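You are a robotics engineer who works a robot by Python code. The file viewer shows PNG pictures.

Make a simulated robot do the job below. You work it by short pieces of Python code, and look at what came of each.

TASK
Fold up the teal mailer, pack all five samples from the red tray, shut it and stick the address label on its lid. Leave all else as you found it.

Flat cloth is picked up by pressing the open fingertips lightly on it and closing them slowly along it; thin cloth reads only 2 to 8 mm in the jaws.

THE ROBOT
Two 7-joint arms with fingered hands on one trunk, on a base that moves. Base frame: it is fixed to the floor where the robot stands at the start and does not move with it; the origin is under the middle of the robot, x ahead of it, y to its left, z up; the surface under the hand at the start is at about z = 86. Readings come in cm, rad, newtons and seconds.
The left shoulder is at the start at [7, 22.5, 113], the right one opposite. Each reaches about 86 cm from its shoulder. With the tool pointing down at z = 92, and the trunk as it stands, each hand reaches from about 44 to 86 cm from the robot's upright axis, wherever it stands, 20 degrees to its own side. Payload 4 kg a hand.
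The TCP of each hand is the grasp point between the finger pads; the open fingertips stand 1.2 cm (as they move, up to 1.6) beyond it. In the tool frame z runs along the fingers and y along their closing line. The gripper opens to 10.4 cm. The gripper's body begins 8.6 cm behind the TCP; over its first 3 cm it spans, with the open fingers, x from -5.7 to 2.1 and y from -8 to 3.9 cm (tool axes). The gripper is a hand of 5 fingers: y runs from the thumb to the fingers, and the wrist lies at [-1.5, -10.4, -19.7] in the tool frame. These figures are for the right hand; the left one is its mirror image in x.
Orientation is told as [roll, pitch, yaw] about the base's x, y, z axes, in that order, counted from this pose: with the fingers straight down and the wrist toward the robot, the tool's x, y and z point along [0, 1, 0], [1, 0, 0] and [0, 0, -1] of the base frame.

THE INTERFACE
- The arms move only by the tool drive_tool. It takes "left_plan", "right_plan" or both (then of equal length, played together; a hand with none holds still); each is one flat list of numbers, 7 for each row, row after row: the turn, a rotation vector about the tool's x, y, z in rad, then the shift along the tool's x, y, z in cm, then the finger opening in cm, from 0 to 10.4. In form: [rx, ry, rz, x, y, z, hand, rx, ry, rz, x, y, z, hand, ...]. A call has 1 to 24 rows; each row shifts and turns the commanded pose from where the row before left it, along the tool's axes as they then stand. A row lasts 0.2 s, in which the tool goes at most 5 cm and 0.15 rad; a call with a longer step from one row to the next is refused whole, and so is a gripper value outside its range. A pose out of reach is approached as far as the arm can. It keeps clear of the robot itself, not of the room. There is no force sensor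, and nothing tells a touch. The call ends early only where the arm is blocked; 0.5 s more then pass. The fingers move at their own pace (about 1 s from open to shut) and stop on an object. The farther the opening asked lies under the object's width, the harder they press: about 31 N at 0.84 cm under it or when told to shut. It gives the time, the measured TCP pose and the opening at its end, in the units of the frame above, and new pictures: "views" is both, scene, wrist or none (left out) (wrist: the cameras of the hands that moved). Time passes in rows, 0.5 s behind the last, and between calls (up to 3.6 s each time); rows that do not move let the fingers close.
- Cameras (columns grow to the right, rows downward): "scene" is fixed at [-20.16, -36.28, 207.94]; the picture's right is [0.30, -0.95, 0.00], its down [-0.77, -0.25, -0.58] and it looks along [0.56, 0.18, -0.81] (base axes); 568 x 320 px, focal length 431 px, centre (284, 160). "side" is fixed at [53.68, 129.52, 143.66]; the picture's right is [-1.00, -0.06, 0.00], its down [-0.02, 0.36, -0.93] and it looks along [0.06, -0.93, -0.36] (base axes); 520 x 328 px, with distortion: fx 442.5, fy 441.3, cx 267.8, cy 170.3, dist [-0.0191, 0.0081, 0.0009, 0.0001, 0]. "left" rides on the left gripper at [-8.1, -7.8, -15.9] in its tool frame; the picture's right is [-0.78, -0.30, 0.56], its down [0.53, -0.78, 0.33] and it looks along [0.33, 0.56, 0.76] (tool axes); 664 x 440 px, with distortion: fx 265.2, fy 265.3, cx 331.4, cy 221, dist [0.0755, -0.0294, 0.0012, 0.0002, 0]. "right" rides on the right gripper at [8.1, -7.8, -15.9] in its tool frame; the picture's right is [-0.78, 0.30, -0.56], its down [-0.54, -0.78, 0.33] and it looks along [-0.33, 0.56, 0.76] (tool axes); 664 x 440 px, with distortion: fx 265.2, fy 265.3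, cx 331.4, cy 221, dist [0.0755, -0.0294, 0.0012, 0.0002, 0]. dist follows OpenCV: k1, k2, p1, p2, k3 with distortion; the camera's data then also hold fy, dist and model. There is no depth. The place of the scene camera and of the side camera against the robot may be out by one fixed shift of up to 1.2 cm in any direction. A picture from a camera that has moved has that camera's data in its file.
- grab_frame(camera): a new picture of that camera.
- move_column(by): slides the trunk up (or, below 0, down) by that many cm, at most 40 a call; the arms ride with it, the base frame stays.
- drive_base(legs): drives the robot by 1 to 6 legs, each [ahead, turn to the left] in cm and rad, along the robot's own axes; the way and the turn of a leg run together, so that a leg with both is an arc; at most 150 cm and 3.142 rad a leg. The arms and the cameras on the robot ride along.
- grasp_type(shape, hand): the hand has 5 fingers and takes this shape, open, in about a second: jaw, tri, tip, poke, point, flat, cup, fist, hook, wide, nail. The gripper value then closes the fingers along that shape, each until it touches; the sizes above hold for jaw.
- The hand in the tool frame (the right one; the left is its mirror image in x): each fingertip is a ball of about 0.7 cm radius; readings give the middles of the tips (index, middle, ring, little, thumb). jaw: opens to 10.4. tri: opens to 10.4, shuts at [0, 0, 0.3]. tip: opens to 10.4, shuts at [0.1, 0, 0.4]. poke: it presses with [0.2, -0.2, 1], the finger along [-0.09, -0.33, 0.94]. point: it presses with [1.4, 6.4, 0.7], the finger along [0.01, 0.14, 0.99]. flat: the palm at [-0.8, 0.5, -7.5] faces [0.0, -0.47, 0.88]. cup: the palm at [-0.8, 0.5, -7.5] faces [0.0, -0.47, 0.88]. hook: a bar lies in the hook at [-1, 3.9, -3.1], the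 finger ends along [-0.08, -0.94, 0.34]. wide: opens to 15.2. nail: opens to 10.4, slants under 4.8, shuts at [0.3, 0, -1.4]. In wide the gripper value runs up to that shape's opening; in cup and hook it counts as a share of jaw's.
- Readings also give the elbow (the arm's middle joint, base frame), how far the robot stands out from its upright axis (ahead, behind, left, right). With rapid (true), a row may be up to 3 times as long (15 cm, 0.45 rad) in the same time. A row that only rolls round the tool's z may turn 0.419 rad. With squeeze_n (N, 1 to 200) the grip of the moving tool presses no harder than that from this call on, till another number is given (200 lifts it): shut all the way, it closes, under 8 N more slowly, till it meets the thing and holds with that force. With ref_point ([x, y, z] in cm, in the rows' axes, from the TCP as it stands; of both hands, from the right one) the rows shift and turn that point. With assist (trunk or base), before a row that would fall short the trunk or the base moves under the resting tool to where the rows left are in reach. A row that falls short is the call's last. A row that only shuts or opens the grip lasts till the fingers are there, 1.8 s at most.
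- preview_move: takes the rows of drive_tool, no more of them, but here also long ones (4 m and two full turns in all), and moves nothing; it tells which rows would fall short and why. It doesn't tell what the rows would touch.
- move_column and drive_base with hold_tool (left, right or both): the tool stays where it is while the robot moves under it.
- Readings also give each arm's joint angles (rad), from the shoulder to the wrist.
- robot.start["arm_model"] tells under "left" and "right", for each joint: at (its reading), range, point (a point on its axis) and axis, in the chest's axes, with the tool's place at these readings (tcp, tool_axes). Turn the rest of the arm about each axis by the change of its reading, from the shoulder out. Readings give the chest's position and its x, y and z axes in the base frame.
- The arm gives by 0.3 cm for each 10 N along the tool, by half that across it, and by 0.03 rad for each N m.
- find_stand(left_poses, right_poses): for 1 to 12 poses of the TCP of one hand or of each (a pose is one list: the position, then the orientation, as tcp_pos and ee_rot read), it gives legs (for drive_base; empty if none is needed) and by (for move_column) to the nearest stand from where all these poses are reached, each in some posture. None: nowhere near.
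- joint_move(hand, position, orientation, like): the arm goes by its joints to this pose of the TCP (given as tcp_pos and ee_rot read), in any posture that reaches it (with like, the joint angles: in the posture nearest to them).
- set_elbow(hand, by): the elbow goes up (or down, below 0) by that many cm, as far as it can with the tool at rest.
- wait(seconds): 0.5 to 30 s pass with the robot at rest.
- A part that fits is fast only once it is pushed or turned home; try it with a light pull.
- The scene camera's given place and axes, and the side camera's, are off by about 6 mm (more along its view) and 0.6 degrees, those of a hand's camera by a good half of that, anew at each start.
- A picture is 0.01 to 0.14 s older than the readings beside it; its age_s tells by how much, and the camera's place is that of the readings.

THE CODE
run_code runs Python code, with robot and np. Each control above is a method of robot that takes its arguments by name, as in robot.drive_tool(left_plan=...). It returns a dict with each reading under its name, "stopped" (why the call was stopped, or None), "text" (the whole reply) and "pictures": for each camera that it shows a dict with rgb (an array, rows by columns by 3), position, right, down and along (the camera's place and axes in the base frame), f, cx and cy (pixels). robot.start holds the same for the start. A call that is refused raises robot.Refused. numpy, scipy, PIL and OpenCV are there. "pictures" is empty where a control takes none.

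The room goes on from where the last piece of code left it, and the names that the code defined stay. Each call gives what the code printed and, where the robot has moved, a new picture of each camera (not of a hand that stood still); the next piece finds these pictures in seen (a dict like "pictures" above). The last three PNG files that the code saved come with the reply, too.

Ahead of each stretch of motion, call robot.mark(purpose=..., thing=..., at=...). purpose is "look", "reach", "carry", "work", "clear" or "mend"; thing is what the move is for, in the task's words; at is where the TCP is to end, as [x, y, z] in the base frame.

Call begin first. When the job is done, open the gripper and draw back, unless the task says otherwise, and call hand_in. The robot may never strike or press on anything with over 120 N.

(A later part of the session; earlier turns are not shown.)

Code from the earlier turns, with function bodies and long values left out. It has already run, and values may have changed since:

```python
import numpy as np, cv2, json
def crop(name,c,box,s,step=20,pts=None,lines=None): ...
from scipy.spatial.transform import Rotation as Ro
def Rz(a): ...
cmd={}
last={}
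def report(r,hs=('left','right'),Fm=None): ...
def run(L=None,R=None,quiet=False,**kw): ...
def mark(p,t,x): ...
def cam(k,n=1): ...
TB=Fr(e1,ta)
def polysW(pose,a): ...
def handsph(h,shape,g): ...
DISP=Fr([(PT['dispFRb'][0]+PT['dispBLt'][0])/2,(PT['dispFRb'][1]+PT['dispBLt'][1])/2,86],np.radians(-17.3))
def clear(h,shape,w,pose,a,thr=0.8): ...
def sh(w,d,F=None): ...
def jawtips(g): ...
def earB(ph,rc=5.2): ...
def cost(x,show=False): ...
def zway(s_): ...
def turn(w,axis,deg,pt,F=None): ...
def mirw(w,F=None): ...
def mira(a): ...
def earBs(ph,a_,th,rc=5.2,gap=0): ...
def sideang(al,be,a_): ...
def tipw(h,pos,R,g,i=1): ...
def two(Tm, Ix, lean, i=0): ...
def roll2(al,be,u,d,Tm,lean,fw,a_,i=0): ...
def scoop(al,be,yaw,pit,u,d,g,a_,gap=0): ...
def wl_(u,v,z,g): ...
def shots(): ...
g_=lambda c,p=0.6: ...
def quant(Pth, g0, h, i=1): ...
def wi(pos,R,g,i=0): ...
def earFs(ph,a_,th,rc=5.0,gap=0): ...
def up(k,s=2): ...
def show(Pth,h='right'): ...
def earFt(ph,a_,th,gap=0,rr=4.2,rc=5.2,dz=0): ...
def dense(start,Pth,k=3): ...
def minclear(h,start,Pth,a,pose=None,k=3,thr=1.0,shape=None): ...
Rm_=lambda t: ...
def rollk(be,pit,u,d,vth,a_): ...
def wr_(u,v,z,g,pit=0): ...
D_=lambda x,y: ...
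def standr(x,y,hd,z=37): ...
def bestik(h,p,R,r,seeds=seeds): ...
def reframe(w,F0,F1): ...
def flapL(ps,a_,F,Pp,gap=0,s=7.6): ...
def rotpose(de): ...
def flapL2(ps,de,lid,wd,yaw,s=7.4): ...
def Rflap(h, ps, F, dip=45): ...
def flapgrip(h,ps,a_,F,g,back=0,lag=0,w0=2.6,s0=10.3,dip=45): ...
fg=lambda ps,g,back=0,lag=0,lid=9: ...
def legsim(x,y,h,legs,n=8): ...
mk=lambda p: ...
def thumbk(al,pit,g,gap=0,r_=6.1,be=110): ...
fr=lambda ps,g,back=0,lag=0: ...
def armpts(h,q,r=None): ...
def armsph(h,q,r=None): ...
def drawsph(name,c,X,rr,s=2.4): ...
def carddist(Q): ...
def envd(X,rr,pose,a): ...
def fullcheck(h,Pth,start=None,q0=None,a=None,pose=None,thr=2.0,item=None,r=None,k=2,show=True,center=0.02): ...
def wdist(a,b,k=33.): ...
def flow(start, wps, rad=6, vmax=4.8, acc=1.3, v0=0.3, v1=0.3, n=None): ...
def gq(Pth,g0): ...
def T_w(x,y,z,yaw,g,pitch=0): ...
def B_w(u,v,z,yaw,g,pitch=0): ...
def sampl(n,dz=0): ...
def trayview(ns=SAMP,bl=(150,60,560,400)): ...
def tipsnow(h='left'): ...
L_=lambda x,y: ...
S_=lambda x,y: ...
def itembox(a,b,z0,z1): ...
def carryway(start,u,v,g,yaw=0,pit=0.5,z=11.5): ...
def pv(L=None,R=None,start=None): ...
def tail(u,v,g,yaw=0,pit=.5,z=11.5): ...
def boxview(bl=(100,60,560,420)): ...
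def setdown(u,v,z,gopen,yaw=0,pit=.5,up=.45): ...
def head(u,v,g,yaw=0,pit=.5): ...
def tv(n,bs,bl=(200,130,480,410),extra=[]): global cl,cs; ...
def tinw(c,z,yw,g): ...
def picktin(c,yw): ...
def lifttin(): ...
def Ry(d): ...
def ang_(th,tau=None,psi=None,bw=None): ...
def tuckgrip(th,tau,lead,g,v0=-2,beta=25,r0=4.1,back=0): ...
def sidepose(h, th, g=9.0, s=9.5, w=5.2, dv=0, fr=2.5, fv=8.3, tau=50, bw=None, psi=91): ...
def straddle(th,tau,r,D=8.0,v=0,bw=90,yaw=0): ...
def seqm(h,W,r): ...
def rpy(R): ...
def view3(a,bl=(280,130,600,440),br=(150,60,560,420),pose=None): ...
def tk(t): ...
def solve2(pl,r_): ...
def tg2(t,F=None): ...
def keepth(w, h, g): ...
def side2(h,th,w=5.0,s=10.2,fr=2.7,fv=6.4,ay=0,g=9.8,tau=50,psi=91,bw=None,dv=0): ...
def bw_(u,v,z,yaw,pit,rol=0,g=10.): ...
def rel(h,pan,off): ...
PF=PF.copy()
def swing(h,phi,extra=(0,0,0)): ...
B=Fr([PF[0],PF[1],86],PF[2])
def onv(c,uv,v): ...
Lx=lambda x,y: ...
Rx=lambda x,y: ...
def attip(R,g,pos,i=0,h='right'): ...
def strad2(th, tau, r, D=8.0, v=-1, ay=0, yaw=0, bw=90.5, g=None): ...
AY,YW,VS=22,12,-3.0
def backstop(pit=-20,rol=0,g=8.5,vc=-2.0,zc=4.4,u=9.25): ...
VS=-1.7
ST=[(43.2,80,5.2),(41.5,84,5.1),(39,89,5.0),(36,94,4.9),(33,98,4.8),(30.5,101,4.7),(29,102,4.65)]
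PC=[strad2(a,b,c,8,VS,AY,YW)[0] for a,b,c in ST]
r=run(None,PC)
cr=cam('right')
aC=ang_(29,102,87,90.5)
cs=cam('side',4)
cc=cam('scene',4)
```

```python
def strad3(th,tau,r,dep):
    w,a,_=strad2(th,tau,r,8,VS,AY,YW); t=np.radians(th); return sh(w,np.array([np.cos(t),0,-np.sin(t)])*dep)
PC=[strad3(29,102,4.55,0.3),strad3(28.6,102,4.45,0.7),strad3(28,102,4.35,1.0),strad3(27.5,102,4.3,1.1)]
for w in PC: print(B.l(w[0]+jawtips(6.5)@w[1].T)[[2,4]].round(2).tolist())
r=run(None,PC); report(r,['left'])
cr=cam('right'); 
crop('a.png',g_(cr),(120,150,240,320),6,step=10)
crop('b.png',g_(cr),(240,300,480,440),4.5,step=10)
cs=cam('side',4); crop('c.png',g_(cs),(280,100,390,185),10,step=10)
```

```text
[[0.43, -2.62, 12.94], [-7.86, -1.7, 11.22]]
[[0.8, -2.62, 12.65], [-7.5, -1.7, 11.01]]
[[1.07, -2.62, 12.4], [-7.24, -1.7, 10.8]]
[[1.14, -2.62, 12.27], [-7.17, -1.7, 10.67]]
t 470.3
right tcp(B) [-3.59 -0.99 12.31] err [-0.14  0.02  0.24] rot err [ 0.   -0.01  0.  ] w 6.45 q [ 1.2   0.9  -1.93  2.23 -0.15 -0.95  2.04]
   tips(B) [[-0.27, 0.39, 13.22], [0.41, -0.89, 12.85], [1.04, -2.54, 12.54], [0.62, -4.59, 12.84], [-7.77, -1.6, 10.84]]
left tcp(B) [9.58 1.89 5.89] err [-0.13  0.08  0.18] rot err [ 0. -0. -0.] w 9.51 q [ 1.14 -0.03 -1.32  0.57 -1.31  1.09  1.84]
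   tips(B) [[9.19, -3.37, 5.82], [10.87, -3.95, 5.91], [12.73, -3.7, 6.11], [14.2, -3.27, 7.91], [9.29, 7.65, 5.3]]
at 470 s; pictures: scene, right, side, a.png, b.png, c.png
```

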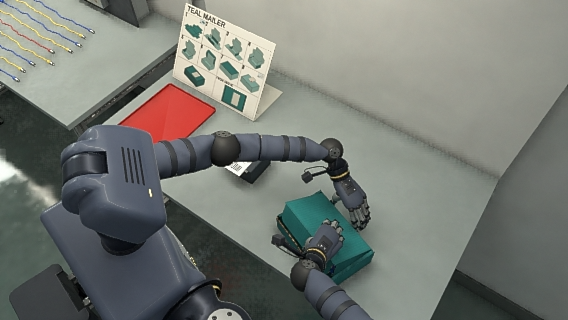

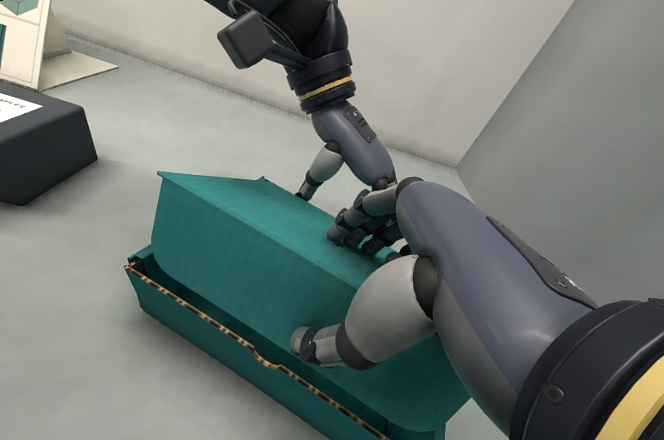

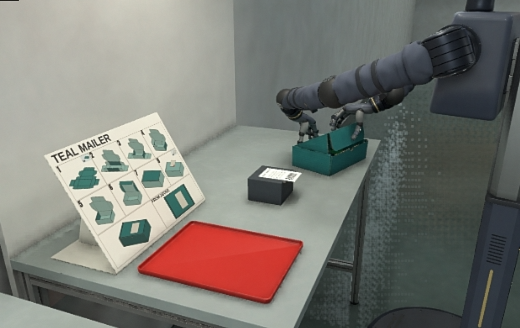

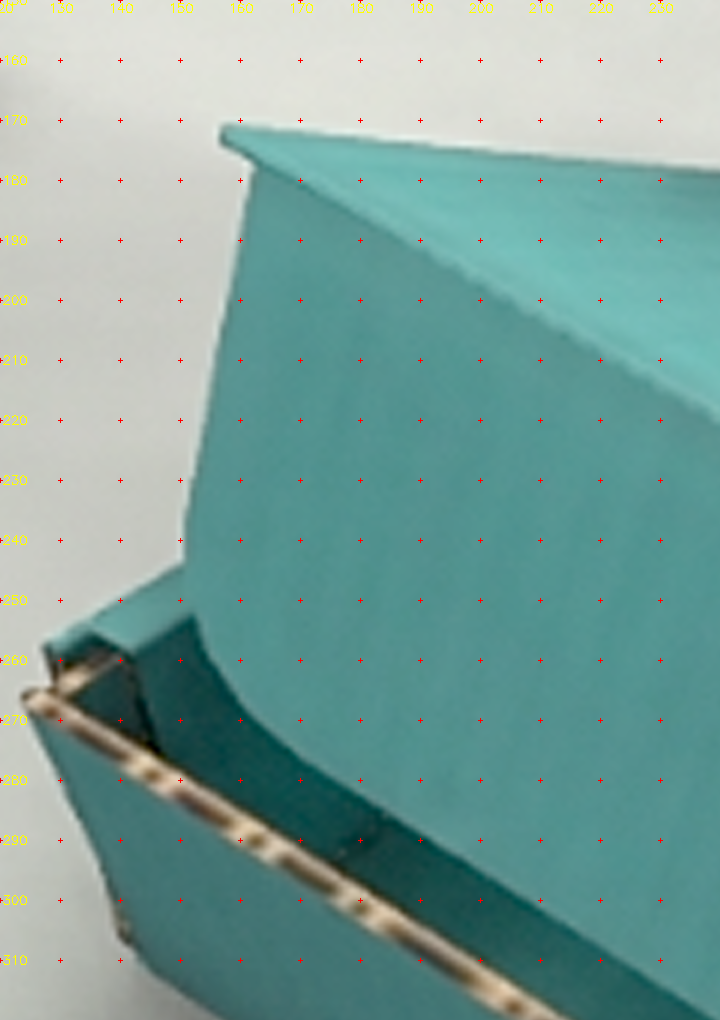

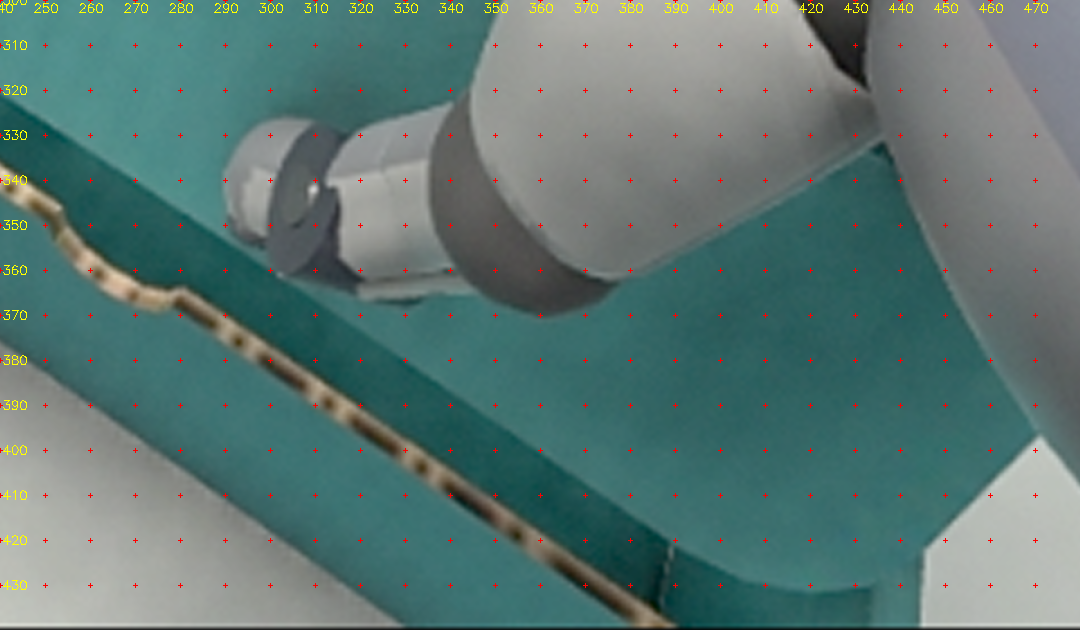

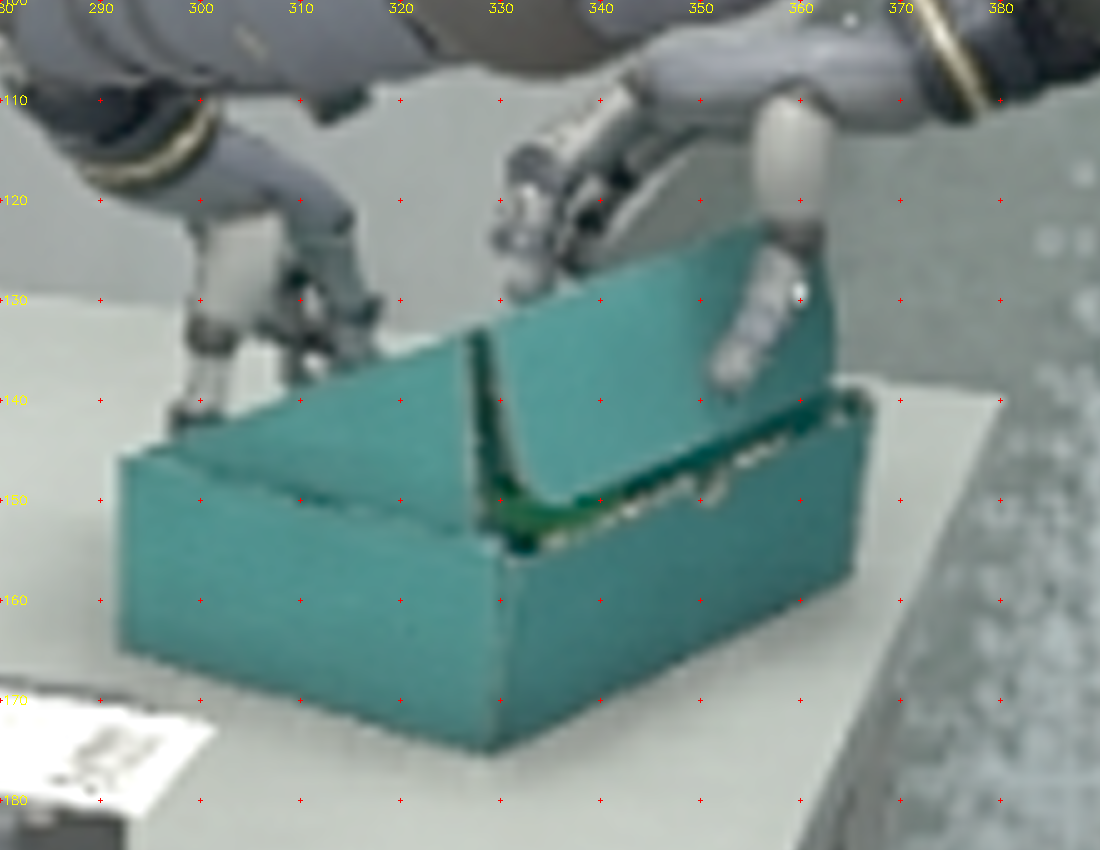

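```python
for dv in (-0.2,):
    print('lid corner',onv(cr,(156.5,172),11.55+dv),'tuck root',onv(cr,(162,177),11+dv),'edge',onv(cr,(158,200),11+dv),onv(cr,(153.7,220),11+dv),onv(cr,(151.5,232),11+dv),'fw top',onv(cr,(124,266),12.3+dv),'side top',onv(cr,(127,258),12.77+dv))
    print(' right edge',onv(cr,(470.5,397),-11+dv),onv(cr,(446,422),-11+dv))
    print(' tip',onv(cr,(165,272.5),9.1+dv),onv(cr,(398,426),-9.1+dv))
```

```text
lid corner [-6.24 11.35 14.96] tuck root [-6.35 10.8  14.94] edge [-6.81 10.8  13.32] [-7.28 10.8  11.84] [-7.55 10.8  10.88] fw top [-8.94 12.1   7.49] side top [-8.37 12.57  7.48]
 right edge [ -6.76 -11.2   12.87] [ -7.47 -11.2   10.58]
 tip [-8.39  8.9   8.77] [-8.31 -9.3   8.67]
at 470 s; pictures: none, as the robot has not moved
```

```python
PC=[strad3(26.3,102,4.3,1.2),strad3(24.3,102,4.25,1.25),strad3(22,102,4.2,1.25),strad3(20.3,102,4.1,1.2)]
for w in PC: print(B.l(w[0]+jawtips(6.5)@w[1].T)[[2,4]].round(2).tolist())
mark('work','mailer lid: tuck flap into the front wall',PC[-1][0])
r=run(None,PC); report(r,['left'])
cr=cam('right'); 
crop('a.png',g_(cr),(80,150,500,440),3,step=20)
cs=cam('side',4); crop('c.png',g_(cs),(280,100,390,185),10,step=10)
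```

```text
[[1.14, -2.62, 12.07], [-7.14, -1.7, 10.31]]
[[1.06, -2.63, 11.78], [-7.16, -1.7, 9.8]]
[[0.93, -2.65, 11.46], [-7.23, -1.7, 9.24]]
[[0.83, -2.65, 11.25], [-7.3, -1.7, 8.9]]
t 471.6
right tcp(B) [-3.91 -0.96 10.97] err [-0.18  0.08  0.31] rot err [-0. -0.  0.] w 6.49 q [ 1.1   0.89 -1.92  2.2  -0.36 -0.98  2.09]
   tips(B) [[-0.69, 0.41, 12.2], [0.16, -0.84, 11.76], [0.68, -2.52, 11.6], [0.24, -4.57, 11.83], [-7.94, -1.68, 9.05]]
left tcp(B) [9.7  2.1  5.89] err [-0.01  0.29  0.18] rot err [ 0. -0. -0.] w 9.09 q [ 1.14 -0.03 -1.32  0.58 -1.31  1.09  1.84]
   tips(B) [[9.32, -2.8, 5.77], [11.0, -3.74, 5.91], [12.86, -3.49, 6.11], [14.33, -3.05, 7.91], [9.35, 7.42, 5.35]]
at 473 s; pictures: scene, right, left, side, a.png, c.png
```

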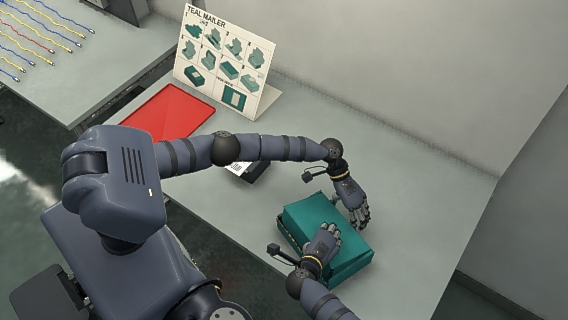

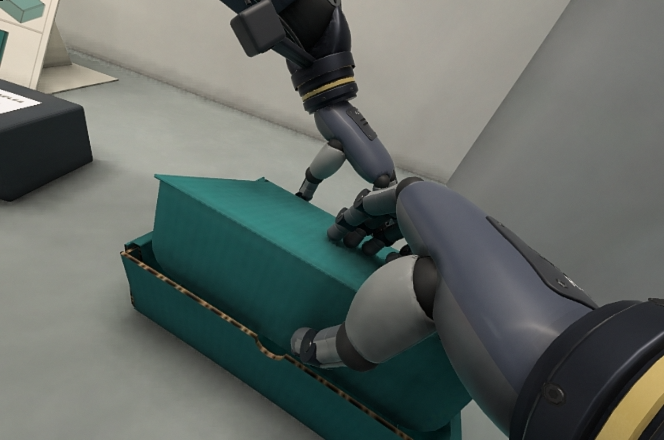

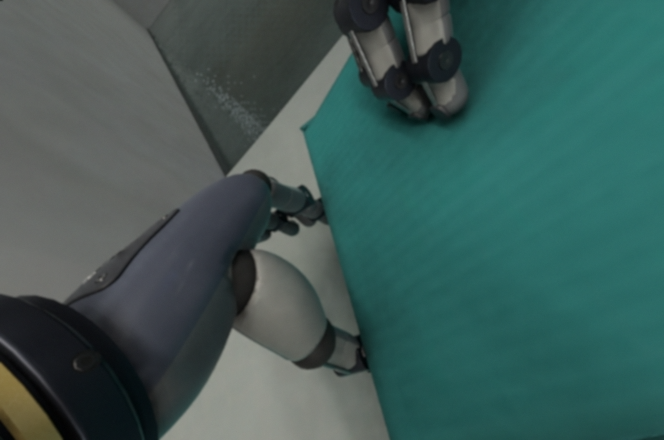

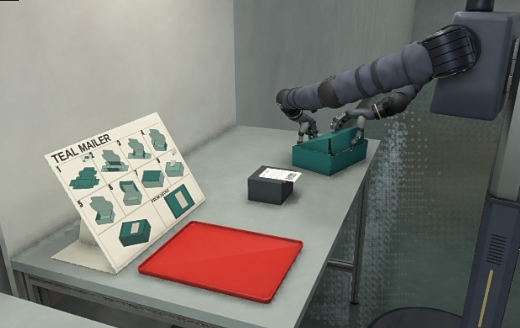

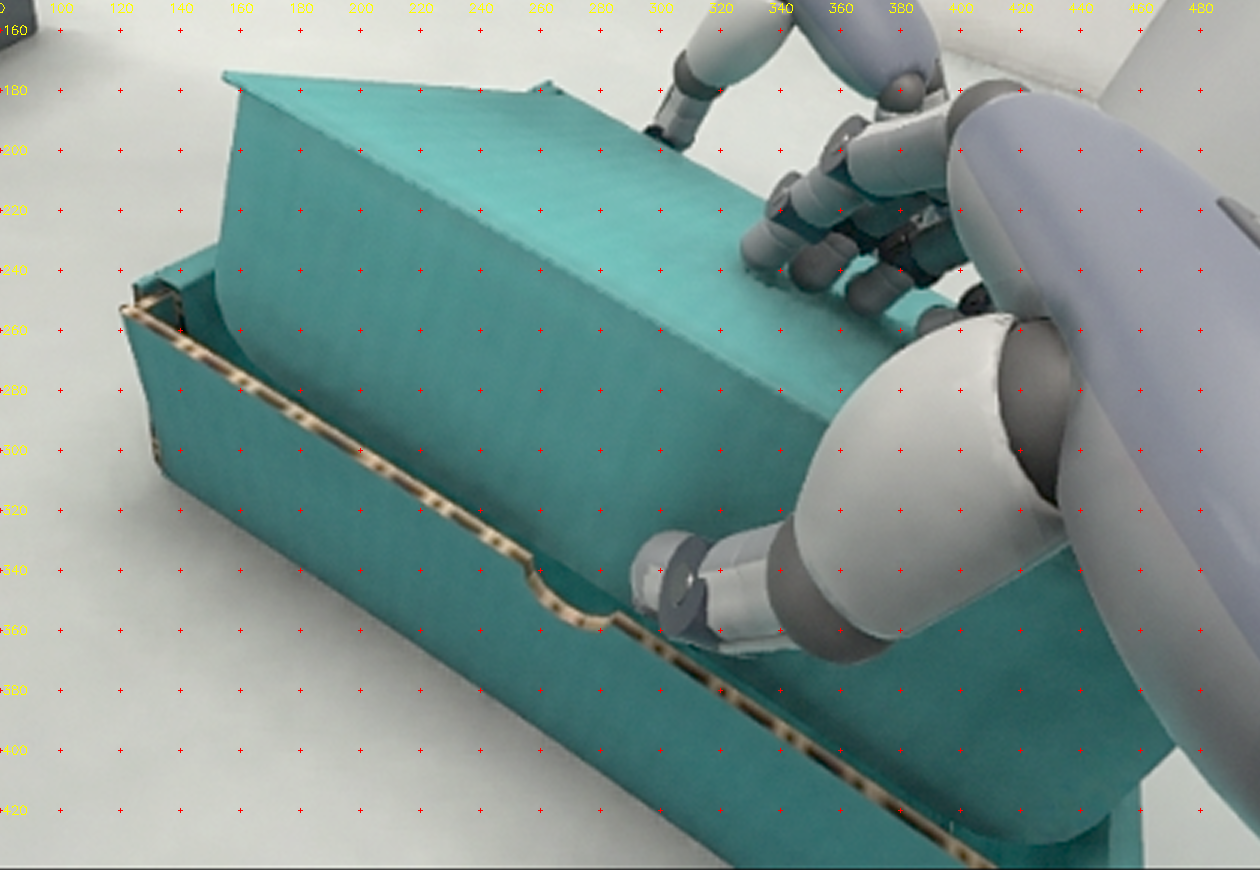

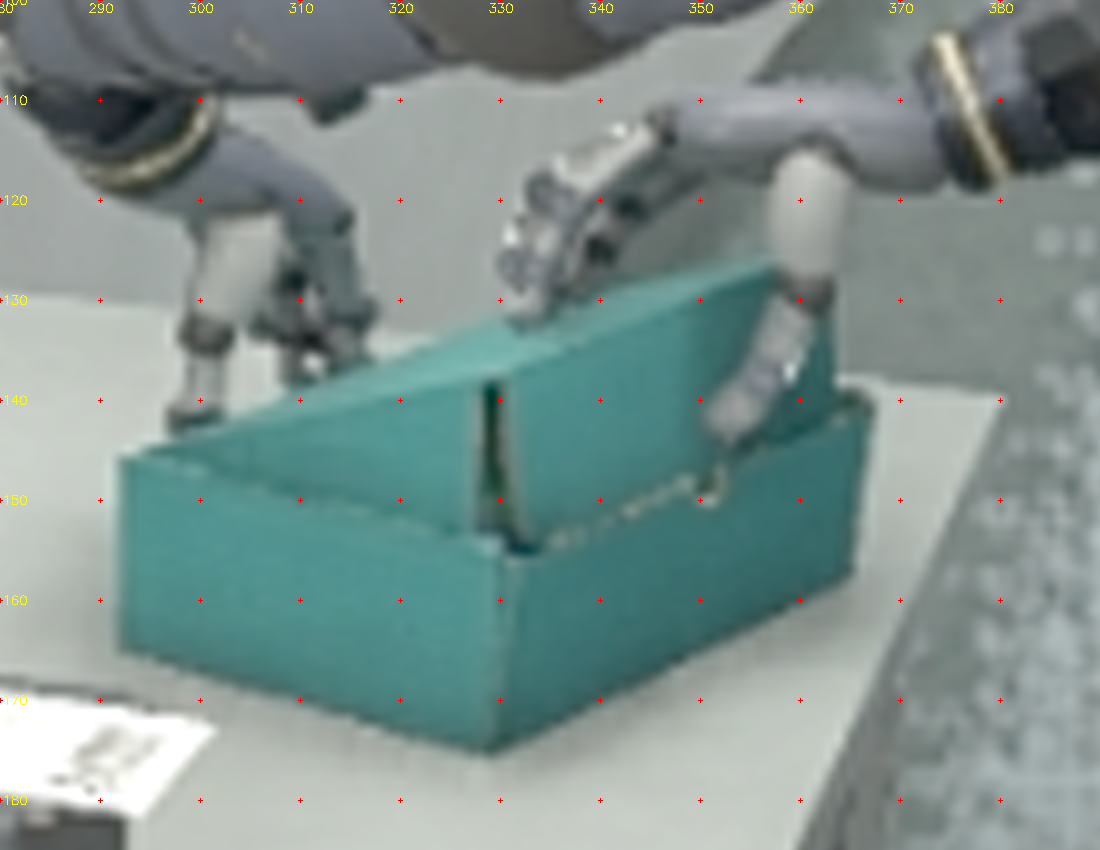

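```python
dv=-0.2
print('lid corner',onv(cr,(154.3,175),11.55+dv),'root',onv(cr,(160,180),11+dv),'edge',onv(cr,(155,215),11+dv),onv(cr,(152.3,235),11+dv),'fw top',onv(cr,(120.5,253),12.3+dv))
print(' right edge',onv(cr,(471,399),-11+dv),onv(cr,(455,415),-11+dv),' tip',onv(cr,(166,272),9.1+dv),onv(cr,(398,424.5),-9.1+dv))
print(B.l(cmd['right'][0]),(B.R.T@cmd['right'][1]).round(2))
```

```text
lid corner [-6.8  11.35 13.25] root [-6.89 10.8  13.21] edge [-7.32 10.8  10.6 ] [-7.57 10.8   8.95] fw top [-8.86 12.1   7.25]
 right edge [ -7.2 -11.2  11.2] [ -7.47 -11.2    9.7 ]  tip [-8.2   8.9   7.06] [-8.07 -9.3   6.78]
[-3.73 -1.05 10.66] [[-0.33  0.9   0.27]
 [ 0.88  0.19  0.44]
 [ 0.35  0.38 -0.86]]
at 473 s; pictures: none, as the robot has not moved
```

```python
J=jawtips(6.5)
def press(th,uf,el,dz=0):
    R=Ro.from_euler('ZYX',[YW,-el,AY],degrees=True).as_matrix()@np.array([[0,1,0],[1,0,0],[0,0,-1.]])
    t=np.radians(th); zf=7.69+(8.08-uf)*np.tan(t)+(0.14+0.5)/np.cos(t)+dz
    p=np.array([uf,-2.65,zf])-R@J[2]; return (B.w(p),B.R@R,6.5)
el0=strad2(20.3,102,4.1,8,VS,AY,YW)[2][0]; print(el0, B.l(press(21.5,0.83,el0)[0]))
PC=[press(19,0.8,el0-2.2),press(16.5,0.2,el0-5.5),press(13.5,-1.3,el0-8.5),press(10,-2.8,el0-11),press(6.5,-4,el0-13),press(3.5,-4.8,el0-14),press(1.2,-5.2,el0-14.5),press(-0.3,-5.3,el0-14.5)]
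AA=[ang_(t,tau,87,90.5) for t,tau in ((19,100),(16.5,93),(13.5,90),(10,88),(6.5,87),(3.5,87),(1.2,87),(0,87))]
for w,a in zip(PC,AA): print(B.l(w[0]+J@w[1].T)[[0,1,2,4]].round(1).tolist(),{k:v for k,v in clear('right','jaw',w,PF,a,1.0).items() if k in('fw','tuck','lid')})
q=fullcheck('right',PC,a=AA,thr=-9); print(pv(None,PC))
```

```text
22.3 [-3.73 -1.04 10.64]
[[-0.2, 0.4, 11.7], [0.3, -1.1, 11.1], [0.8, -2.7, 10.9], [-7.4, -1.7, 8.8]] {'fw': 'th 0.9', 'lid': 'ring -0.2', 'tuck': 'th -0.8'}
[[-0.8, 0.4, 11.5], [-0.3, -1.1, 10.9], [0.2, -2.6, 10.7], [-8.1, -1.7, 9.1]] {'fw': 'th 0.7', 'lid': 'ring -0.2', 'tuck': 'th -0.8'}
[[-2.2, 0.4, 11.5], [-1.8, -1.1, 10.8], [-1.3, -2.7, 10.6], [-9.7, -1.7, 9.4]] {'lid': 'ring -0.2', 'tuck': 'th 0.8'}
[[-3.7, 0.4, 11.1], [-3.3, -1.1, 10.5], [-2.8, -2.6, 10.3], [-11.2, -1.8, 9.4]] {'lid': 'ring -0.2'}
[[-4.9, 0.5, 10.6], [-4.4, -1.1, 9.9], [-4.0, -2.7, 9.7], [-12.4, -1.8, 9.2]] {'lid': 'ring -0.2'}
[[-5.7, 0.5, 10.0], [-5.2, -1.1, 9.3], [-4.8, -2.7, 9.1], [-13.3, -1.8, 8.7]] {'lid': 'ring -0.2'}
[[-6.1, 0.5, 9.5], [-5.6, -1.1, 8.8], [-5.2, -2.6, 8.6], [-13.7, -1.8, 8.3]] {'lid': 'ring -0.2'}
[[-6.2, 0.5, 9.1], [-5.7, -1.1, 8.5], [-5.3, -2.6, 8.3], [-13.8, -1.8, 7.9]] {'lid': 'ring -0.2'}
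right rows 8 ikerr 0.00 margin (np.float64(0.22), 6.0) maxdq/row 0.40 q [ 0.18  0.78 -0.89  2.29  0.08 -1.02  1.24] elbow [-30. -46.  22.] {}
OK
at 475 s; pictures: scene, side
```

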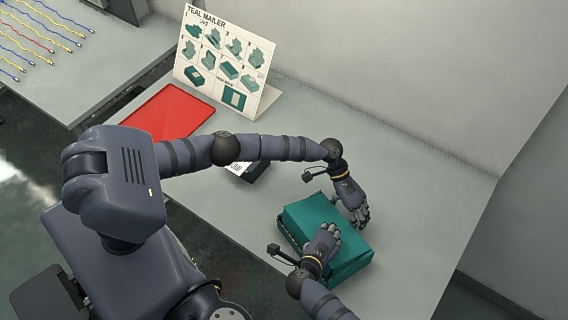

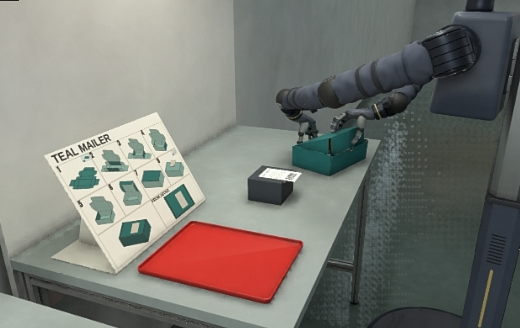

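```python
def press(th,el,g,s=7.55,dz=0):
    R=Ro.from_euler('ZYX',[YW,-el,AY],degrees=True).as_matrix()@np.array([[0,1,0],[1,0,0],[0,0,-1.]])
    t=np.radians(th); f=np.array([8.08-s*np.cos(t)+0.64*np.sin(t)*0-0.0,-2.65,7.69+s*np.sin(t)+0.64/np.cos(t)+dz])
    return (B.w(f-R@jawtips(g)[2]),B.R@R,g)
print(B.l(press(21.5,22.3,6.5,7.8)[0]))
ST=[(19,20,6.5),(17,17,7.3),(14.5,14,8.3),(11.5,11.5,9.3),(8,9.5,9.3),(4.5,8,9.3),(1.5,7,9.3),(-0.5,6.5,9.3)]
PC=[press(a,b,c,7.8) for a,b,c in ST]
AA=[ang_(t[0],tau,87,90.5) for t,tau in zip(ST,(100,93,90,88,87,87,87,87))]
for w,a in zip(PC,AA): print(B.l(w[0]+jawtips(w[2])@w[1].T)[[0,1,2,4]].round(1).tolist(),{k:v for k,v in clear('right','jaw',w,PF,a,1.0).items() if k in('fw','tuck','lid')})
s_=pv(None,PC); print(s_)
if s_=='OK':
    mark('work','mailer lid: press it shut',PC[-1][0])
    r=run(None,PC); report(r,['left'])
    cr=cam('right'); cl=cam('left'); a9=ang_(0,87,87,90.5)
    crop('a.png',g_(cr),(80,120,500,440),3,step=20,lines=polysW(PF,a9))
    cs=cam('side',4); crop('c.png',g_(cs),(280,100,390,185),10,step=10)
```

```text
[-3.74 -1.04 10.65]
[[-0.3, 0.4, 11.7], [0.2, -1.1, 11.1], [0.7, -2.7, 10.9], [-7.5, -1.7, 8.9]] {'fw': 'th 0.9', 'lid': 'ring -0.2', 'tuck': 'th -0.7'}
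[[-0.4, 0.4, 11.5], [0.1, -1.1, 10.8], [0.6, -2.6, 10.6], [-8.4, -1.9, 8.8]] {'fw': 'th 0.3', 'lid': 'ring -0.2', 'tuck': 'th -0.6'}
[[-0.4, 0.4, 11.2], [0.1, -1.1, 10.5], [0.5, -2.7, 10.3], [-9.6, -2.1, 8.7]] {'fw': 'th 0.3', 'lid': 'ring -0.2', 'tuck': 'th 0.5'}
[[-0.5, 0.4, 10.8], [-0.0, -1.1, 10.1], [0.4, -2.7, 9.9], [-10.7, -2.3, 8.5]] {'lid': 'ring -0.2'}
[[-0.5, 0.5, 10.3], [-0.1, -1.1, 9.6], [0.4, -2.6, 9.4], [-10.8, -2.3, 8.4]] {'lid': 'ring -0.2'}
[[-0.6, 0.5, 9.8], [-0.1, -1.1, 9.2], [0.3, -2.6, 8.9], [-10.9, -2.3, 8.2]] {'lid': 'ring -0.2'}
[[-0.6, 0.5, 9.4], [-0.2, -1.1, 8.8], [0.3, -2.6, 8.5], [-10.9, -2.3, 8.0]] {'lid': 'ring -0.2'}
[[-0.6, 0.5, 9.1], [-0.2, -1.1, 8.5], [0.3, -2.7, 8.3], [-10.9, -2.3, 7.8]] {'lid': 'ring -0.2'}
OK
t 479.3
right tcp(B) [-5.47 -1.3   8.99] err [0.17 0.03 0.33] rot err [ 0.   -0.02  0.01] w 9.46 q [ 1.23  0.88 -1.96  2.2   0.04 -0.9   2.  ]
   tips(B) [[-0.45, 0.48, 9.52], [0.15, -0.99, 9.0], [0.77, -2.53, 8.81], [0.52, -4.57, 9.66], [-10.77, -2.38, 8.04]]
left tcp(B) [9.67 2.08 5.89] err [-0.04  0.27  0.18] rot err [ 0. -0. -0.] w 9.51 q [ 1.14 -0.02 -1.33  0.6  -1.31  1.09  1.86]
   tips(B) [[9.31, -3.15, 5.76], [10.96, -3.76, 5.91], [12.82, -3.52, 6.11], [14.29, -3.08, 7.91], [9.44, 7.8, 5.32]]
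at 479 s; pictures: scene, right, left, side, a.png, c.png
```

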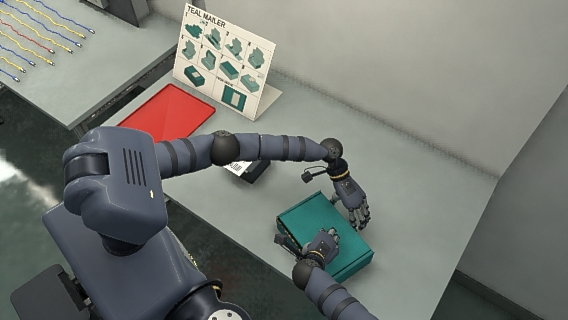

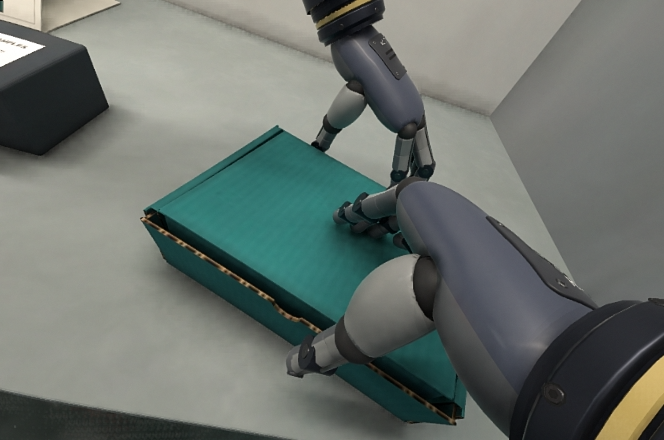

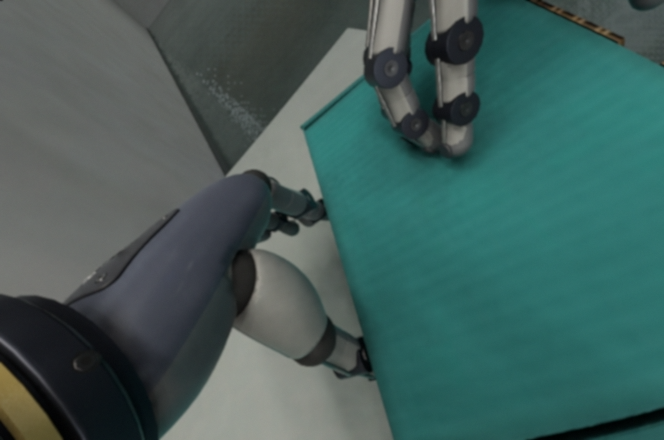

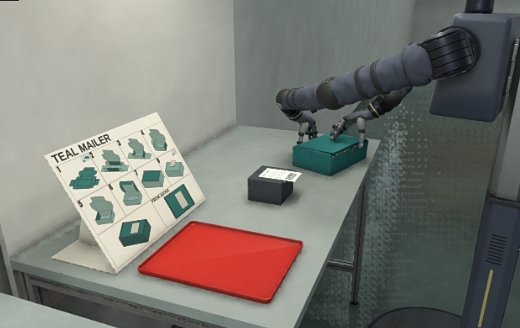

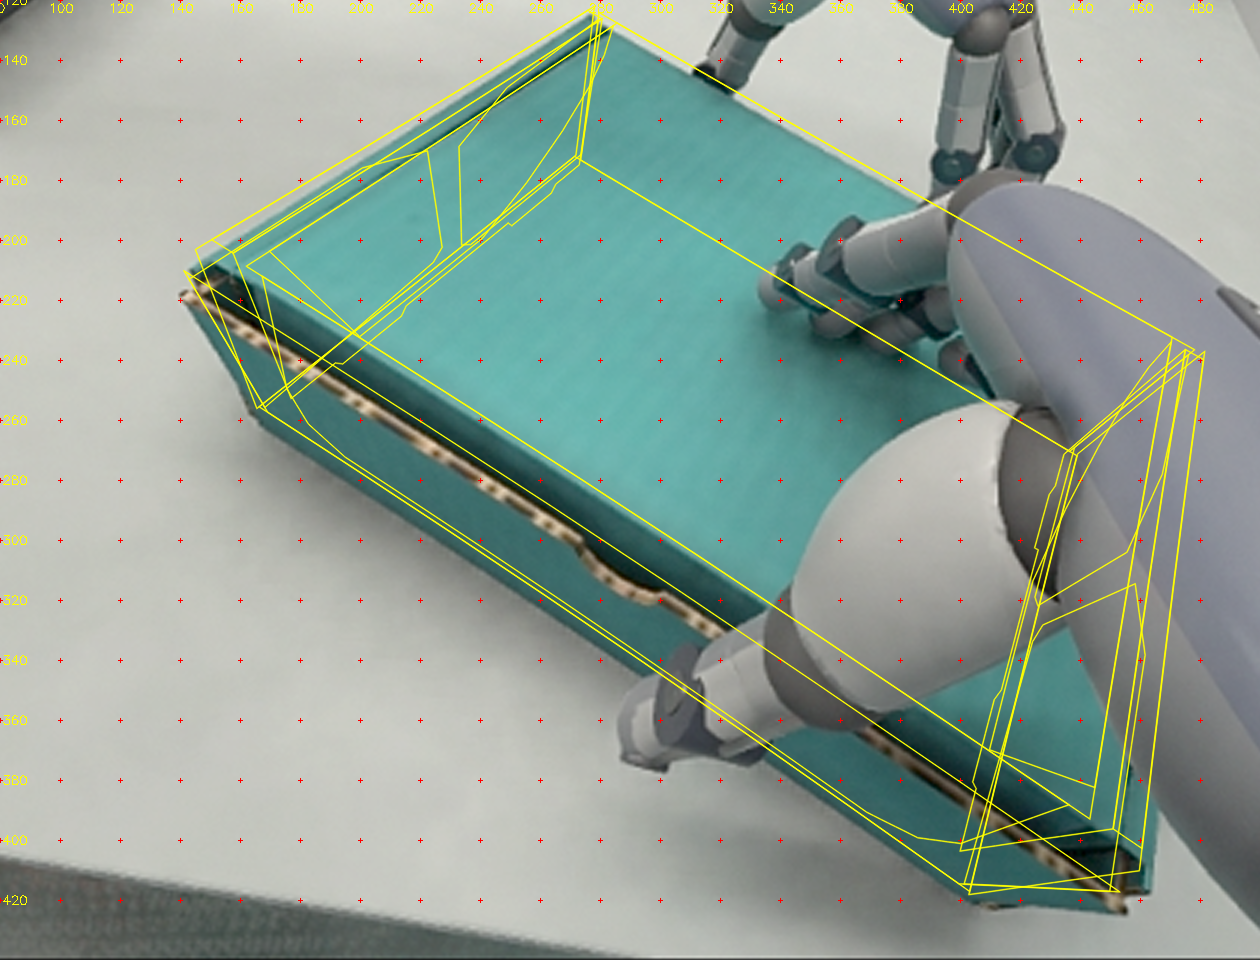

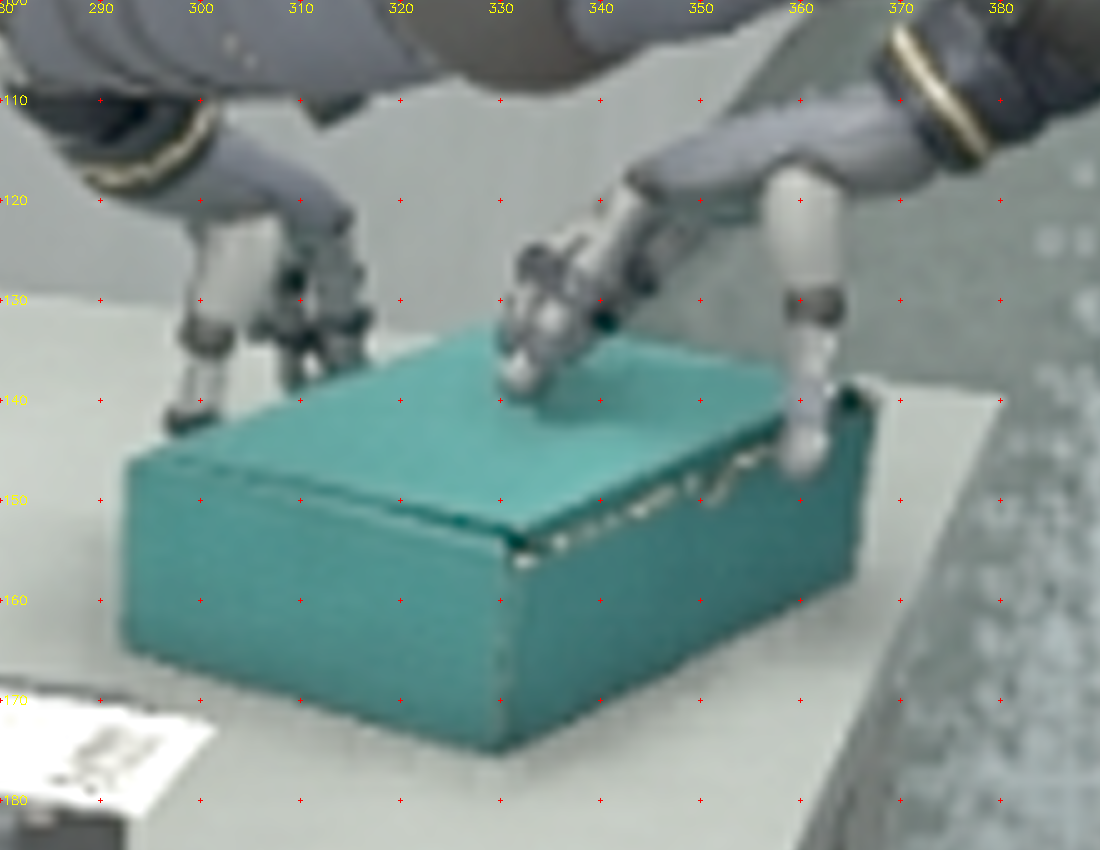

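```python
cr=cam('right',4); crop('a.png',g_(cr),(130,190,200,250),14,step=10); crop('b.png',g_(cr),(410,370,480,435),14,step=10)
crop('c.png',g_(cl),(400,0,664,440),2.5,step=20)
```

```text
at 479 s; pictures: a.png, b.png, c.png
```

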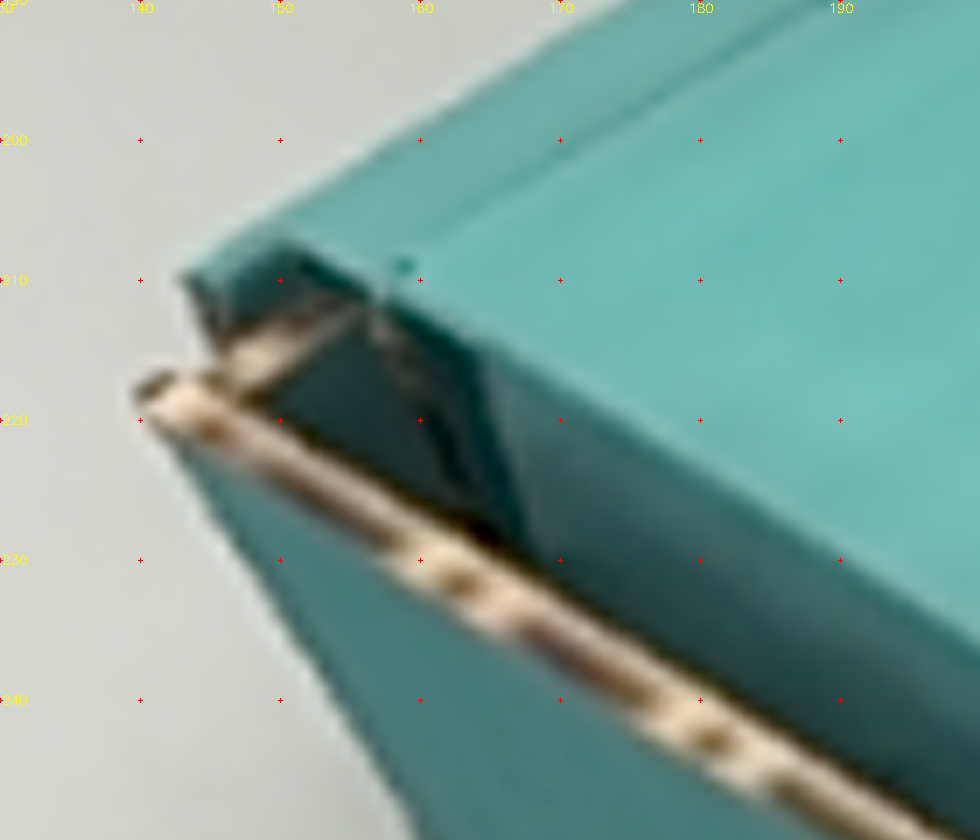

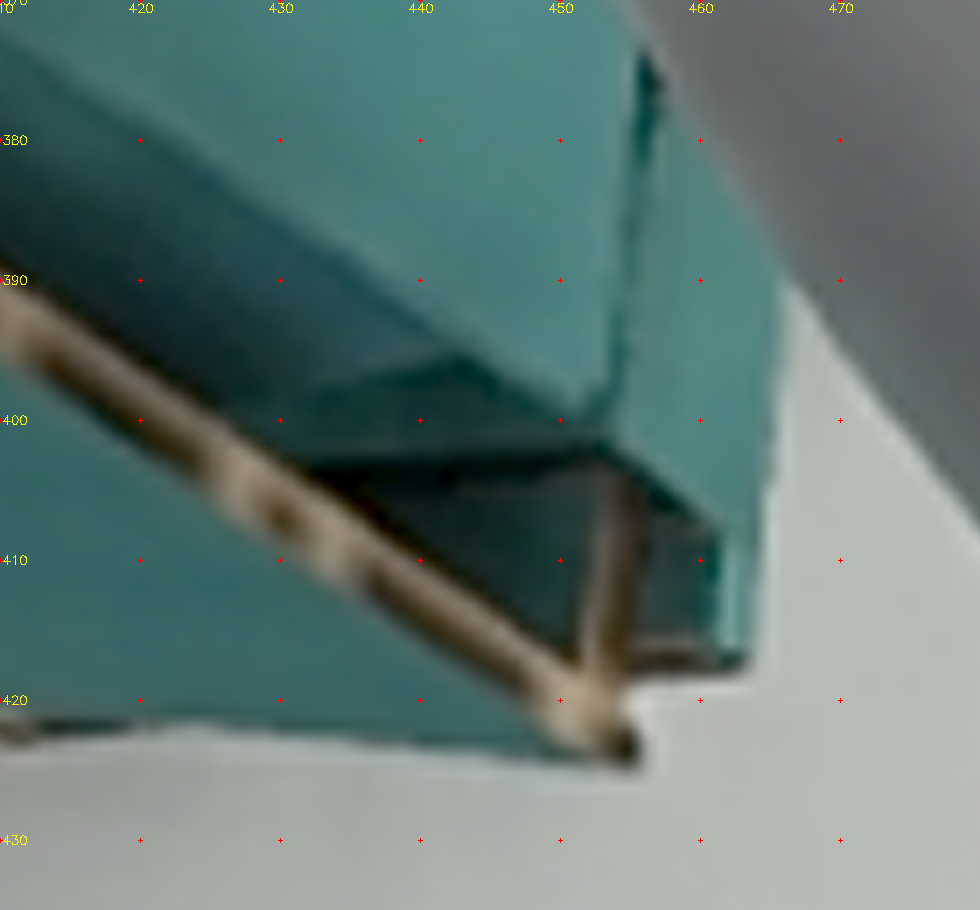

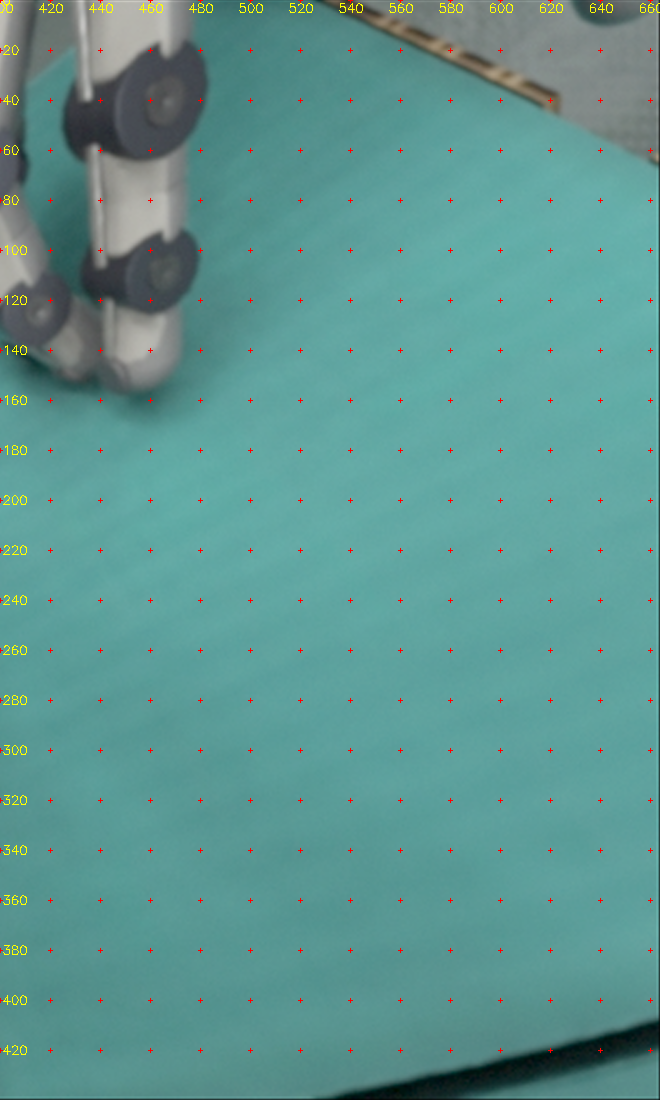

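```python
LC=np.array([[64.32,4.56,93.5],[61.95,-2.86,93.5],[51.04,0.58,93.5],[53.33,7.95,93.5]])
print('B',B.l(LC).round(2).tolist(),'TB',TB.l(LC).round(2).tolist(),'DISP',DISP.l(LC).round(2).tolist(),np.degrees(DISP.a),np.degrees(B.a),np.degrees(TB.a))
cc=cam('scene',4); cs=cam('side',4); LL=[np.r_[LC,LC[:1]]]
crop('a.png',g_(cs,1),(240,150,320,215),12,step=10,lines=LL)
crop('b.png',g_(cs,1),(40,110,220,290),6,step=0)
for nm,pt,yw in (('pick',B.l((LC[2]+LC[3])/2)+Rz(np.radians(20.4))@[1.3,0,0],20.4),('place',np.array([-4.5,-2,10.5]),0)):
  for dy in (0,-20):
    for pit in (-55,-65,-75):
        w=bw_(*pt,yw+dy,pit,0,2); q,e,m,el=bestik('left',w[0],w[1],last['r'])
        N,X,rr=handsph('left','jaw',4); X=w[0]+X@w[1].T; N2,X2,r2=armsph('left',q,None); D=envd(np.r_[X,X2],np.r_[rr,r2],PF,a9)
        print(nm,dy,pit,q.round(1),round(m,2),round(e,2),B.l(el).round(0),{k:(round(float(d.min()),1),str(np.r_[N,N2][np.argmin(d)])) for k,d in D.items() if d.min()<4})
```

```text
B [[-2.25, 42.81, 7.5], [0.44, 35.5, 7.5], [-10.28, 31.51, 7.5], [-13.0, 38.73, 7.5]] TB [[27.44, 21.95, 7.5], [27.38, 14.16, 7.5], [15.94, 14.2, 7.5], [15.94, 21.92, 7.5]] DISP [[2.64, 3.81, 7.5], [2.58, -3.98, 7.5], [-8.86, -3.94, 7.5], [-8.87, 3.78, 7.5]] -17.3 -37.928217853819426 -17.30530387784413
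pick 0 -55 [-0.3  0.7 -0.6  2.  -1.4 -1.   2. ] 0.54 0.0 [-56.  45.  21.] {'disp': (-0.8, 'th')}
pick 0 -65 [-0.3  0.7 -0.7  1.8 -1.7 -1.1  2.2] 0.68 0.0 [-55.  44.  21.] {'table': (3.2, 'wrist'), 'disp': (-0.8, 'th')}
pick 0 -75 [-0.2  0.7 -0.8  1.7 -1.8 -1.3  2.3] 0.7 0.0 [-53.  44.  20.] {'table': (-0.1, 'wrist'), 'disp': (-0.8, 'th')}
pick -20 -55 [-0.1  1.1 -0.9  1.9 -1.6 -0.9  2.4] 0.59 0.0 [-52.  53.  29.] {'disp': (-0.8, 'th')}
pick -20 -65 [-0.5  0.1  0.2  1.8 -0.4  0.5  0.6] 0.54 0.0 [-61.  28.  16.] {'table': (2.7, 'wrist'), 'disp': (-0.8, 'th')}
pick -20 -75 [-0.4  0.2  0.1  1.6 -0.1  0.8  0.4] 0.56 0.0 [-59.  29.  15.] {'table': (-0.8, 'wrist'), 'disp': (-0.8, 'th')}
place 0 -55 [ 0.2  0.1 -1.3  1.7 -1.3 -1.2  1.5] 0.53 0.0 [-39.  28.  14.] {'fw': (0.2, 'th'), 'lid': (-0.5, 'th'), 'tuck': (0.0, 'th')}
place 0 -65 [ 0.2  0.1 -1.3  1.6 -1.6 -1.2  1.7] 0.52 0.0 [-39.  28.  14.] {'fw': (-0.5, 'th'), 'lid': (-0.7, 'th'), 'tuck': (-0.4, 'th')}
place 0 -75 [ 0.2  0.1 -1.4  1.4 -1.8 -1.3  1.9] 0.5 0.0 [-39.  27.  14.] {'fw': (-0.7, 'th'), 'lid': (-0.9, 'th'), 'tuck': (-0.8, 'th')}
place -20 -55 [ 0.2  0.3 -1.2  1.8 -1.3 -0.7  1.6] 0.71 0.0 [-40.  34.  15.] {'fw': (0.2, 'th'), 'lid': (-0.5, 'th'), 'tuck': (0.0, 'th')}
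place -20 -65 [ 0.3  0.3 -1.3  1.7 -1.6 -0.8  1.9] 0.72 0.0 [-39.  34.  15.] {'fw': (-0.5, 'th'), 'lid': (-0.7, 'th'), 'tuck': (-0.5, 'th')}
place -20 -75 [ 0.4  0.3 -1.5  1.5 -1.8 -1.1  2.2] 0.7 0.0 [-36.  34.  16.] {'fw': (-0.9, 'th'), 'lid': (-0.9, 'th'), 'tuck': (-0.7, 'th'), 'table': (3.6, 'wrist')}
at 479 s; pictures: a.png, b.png
```

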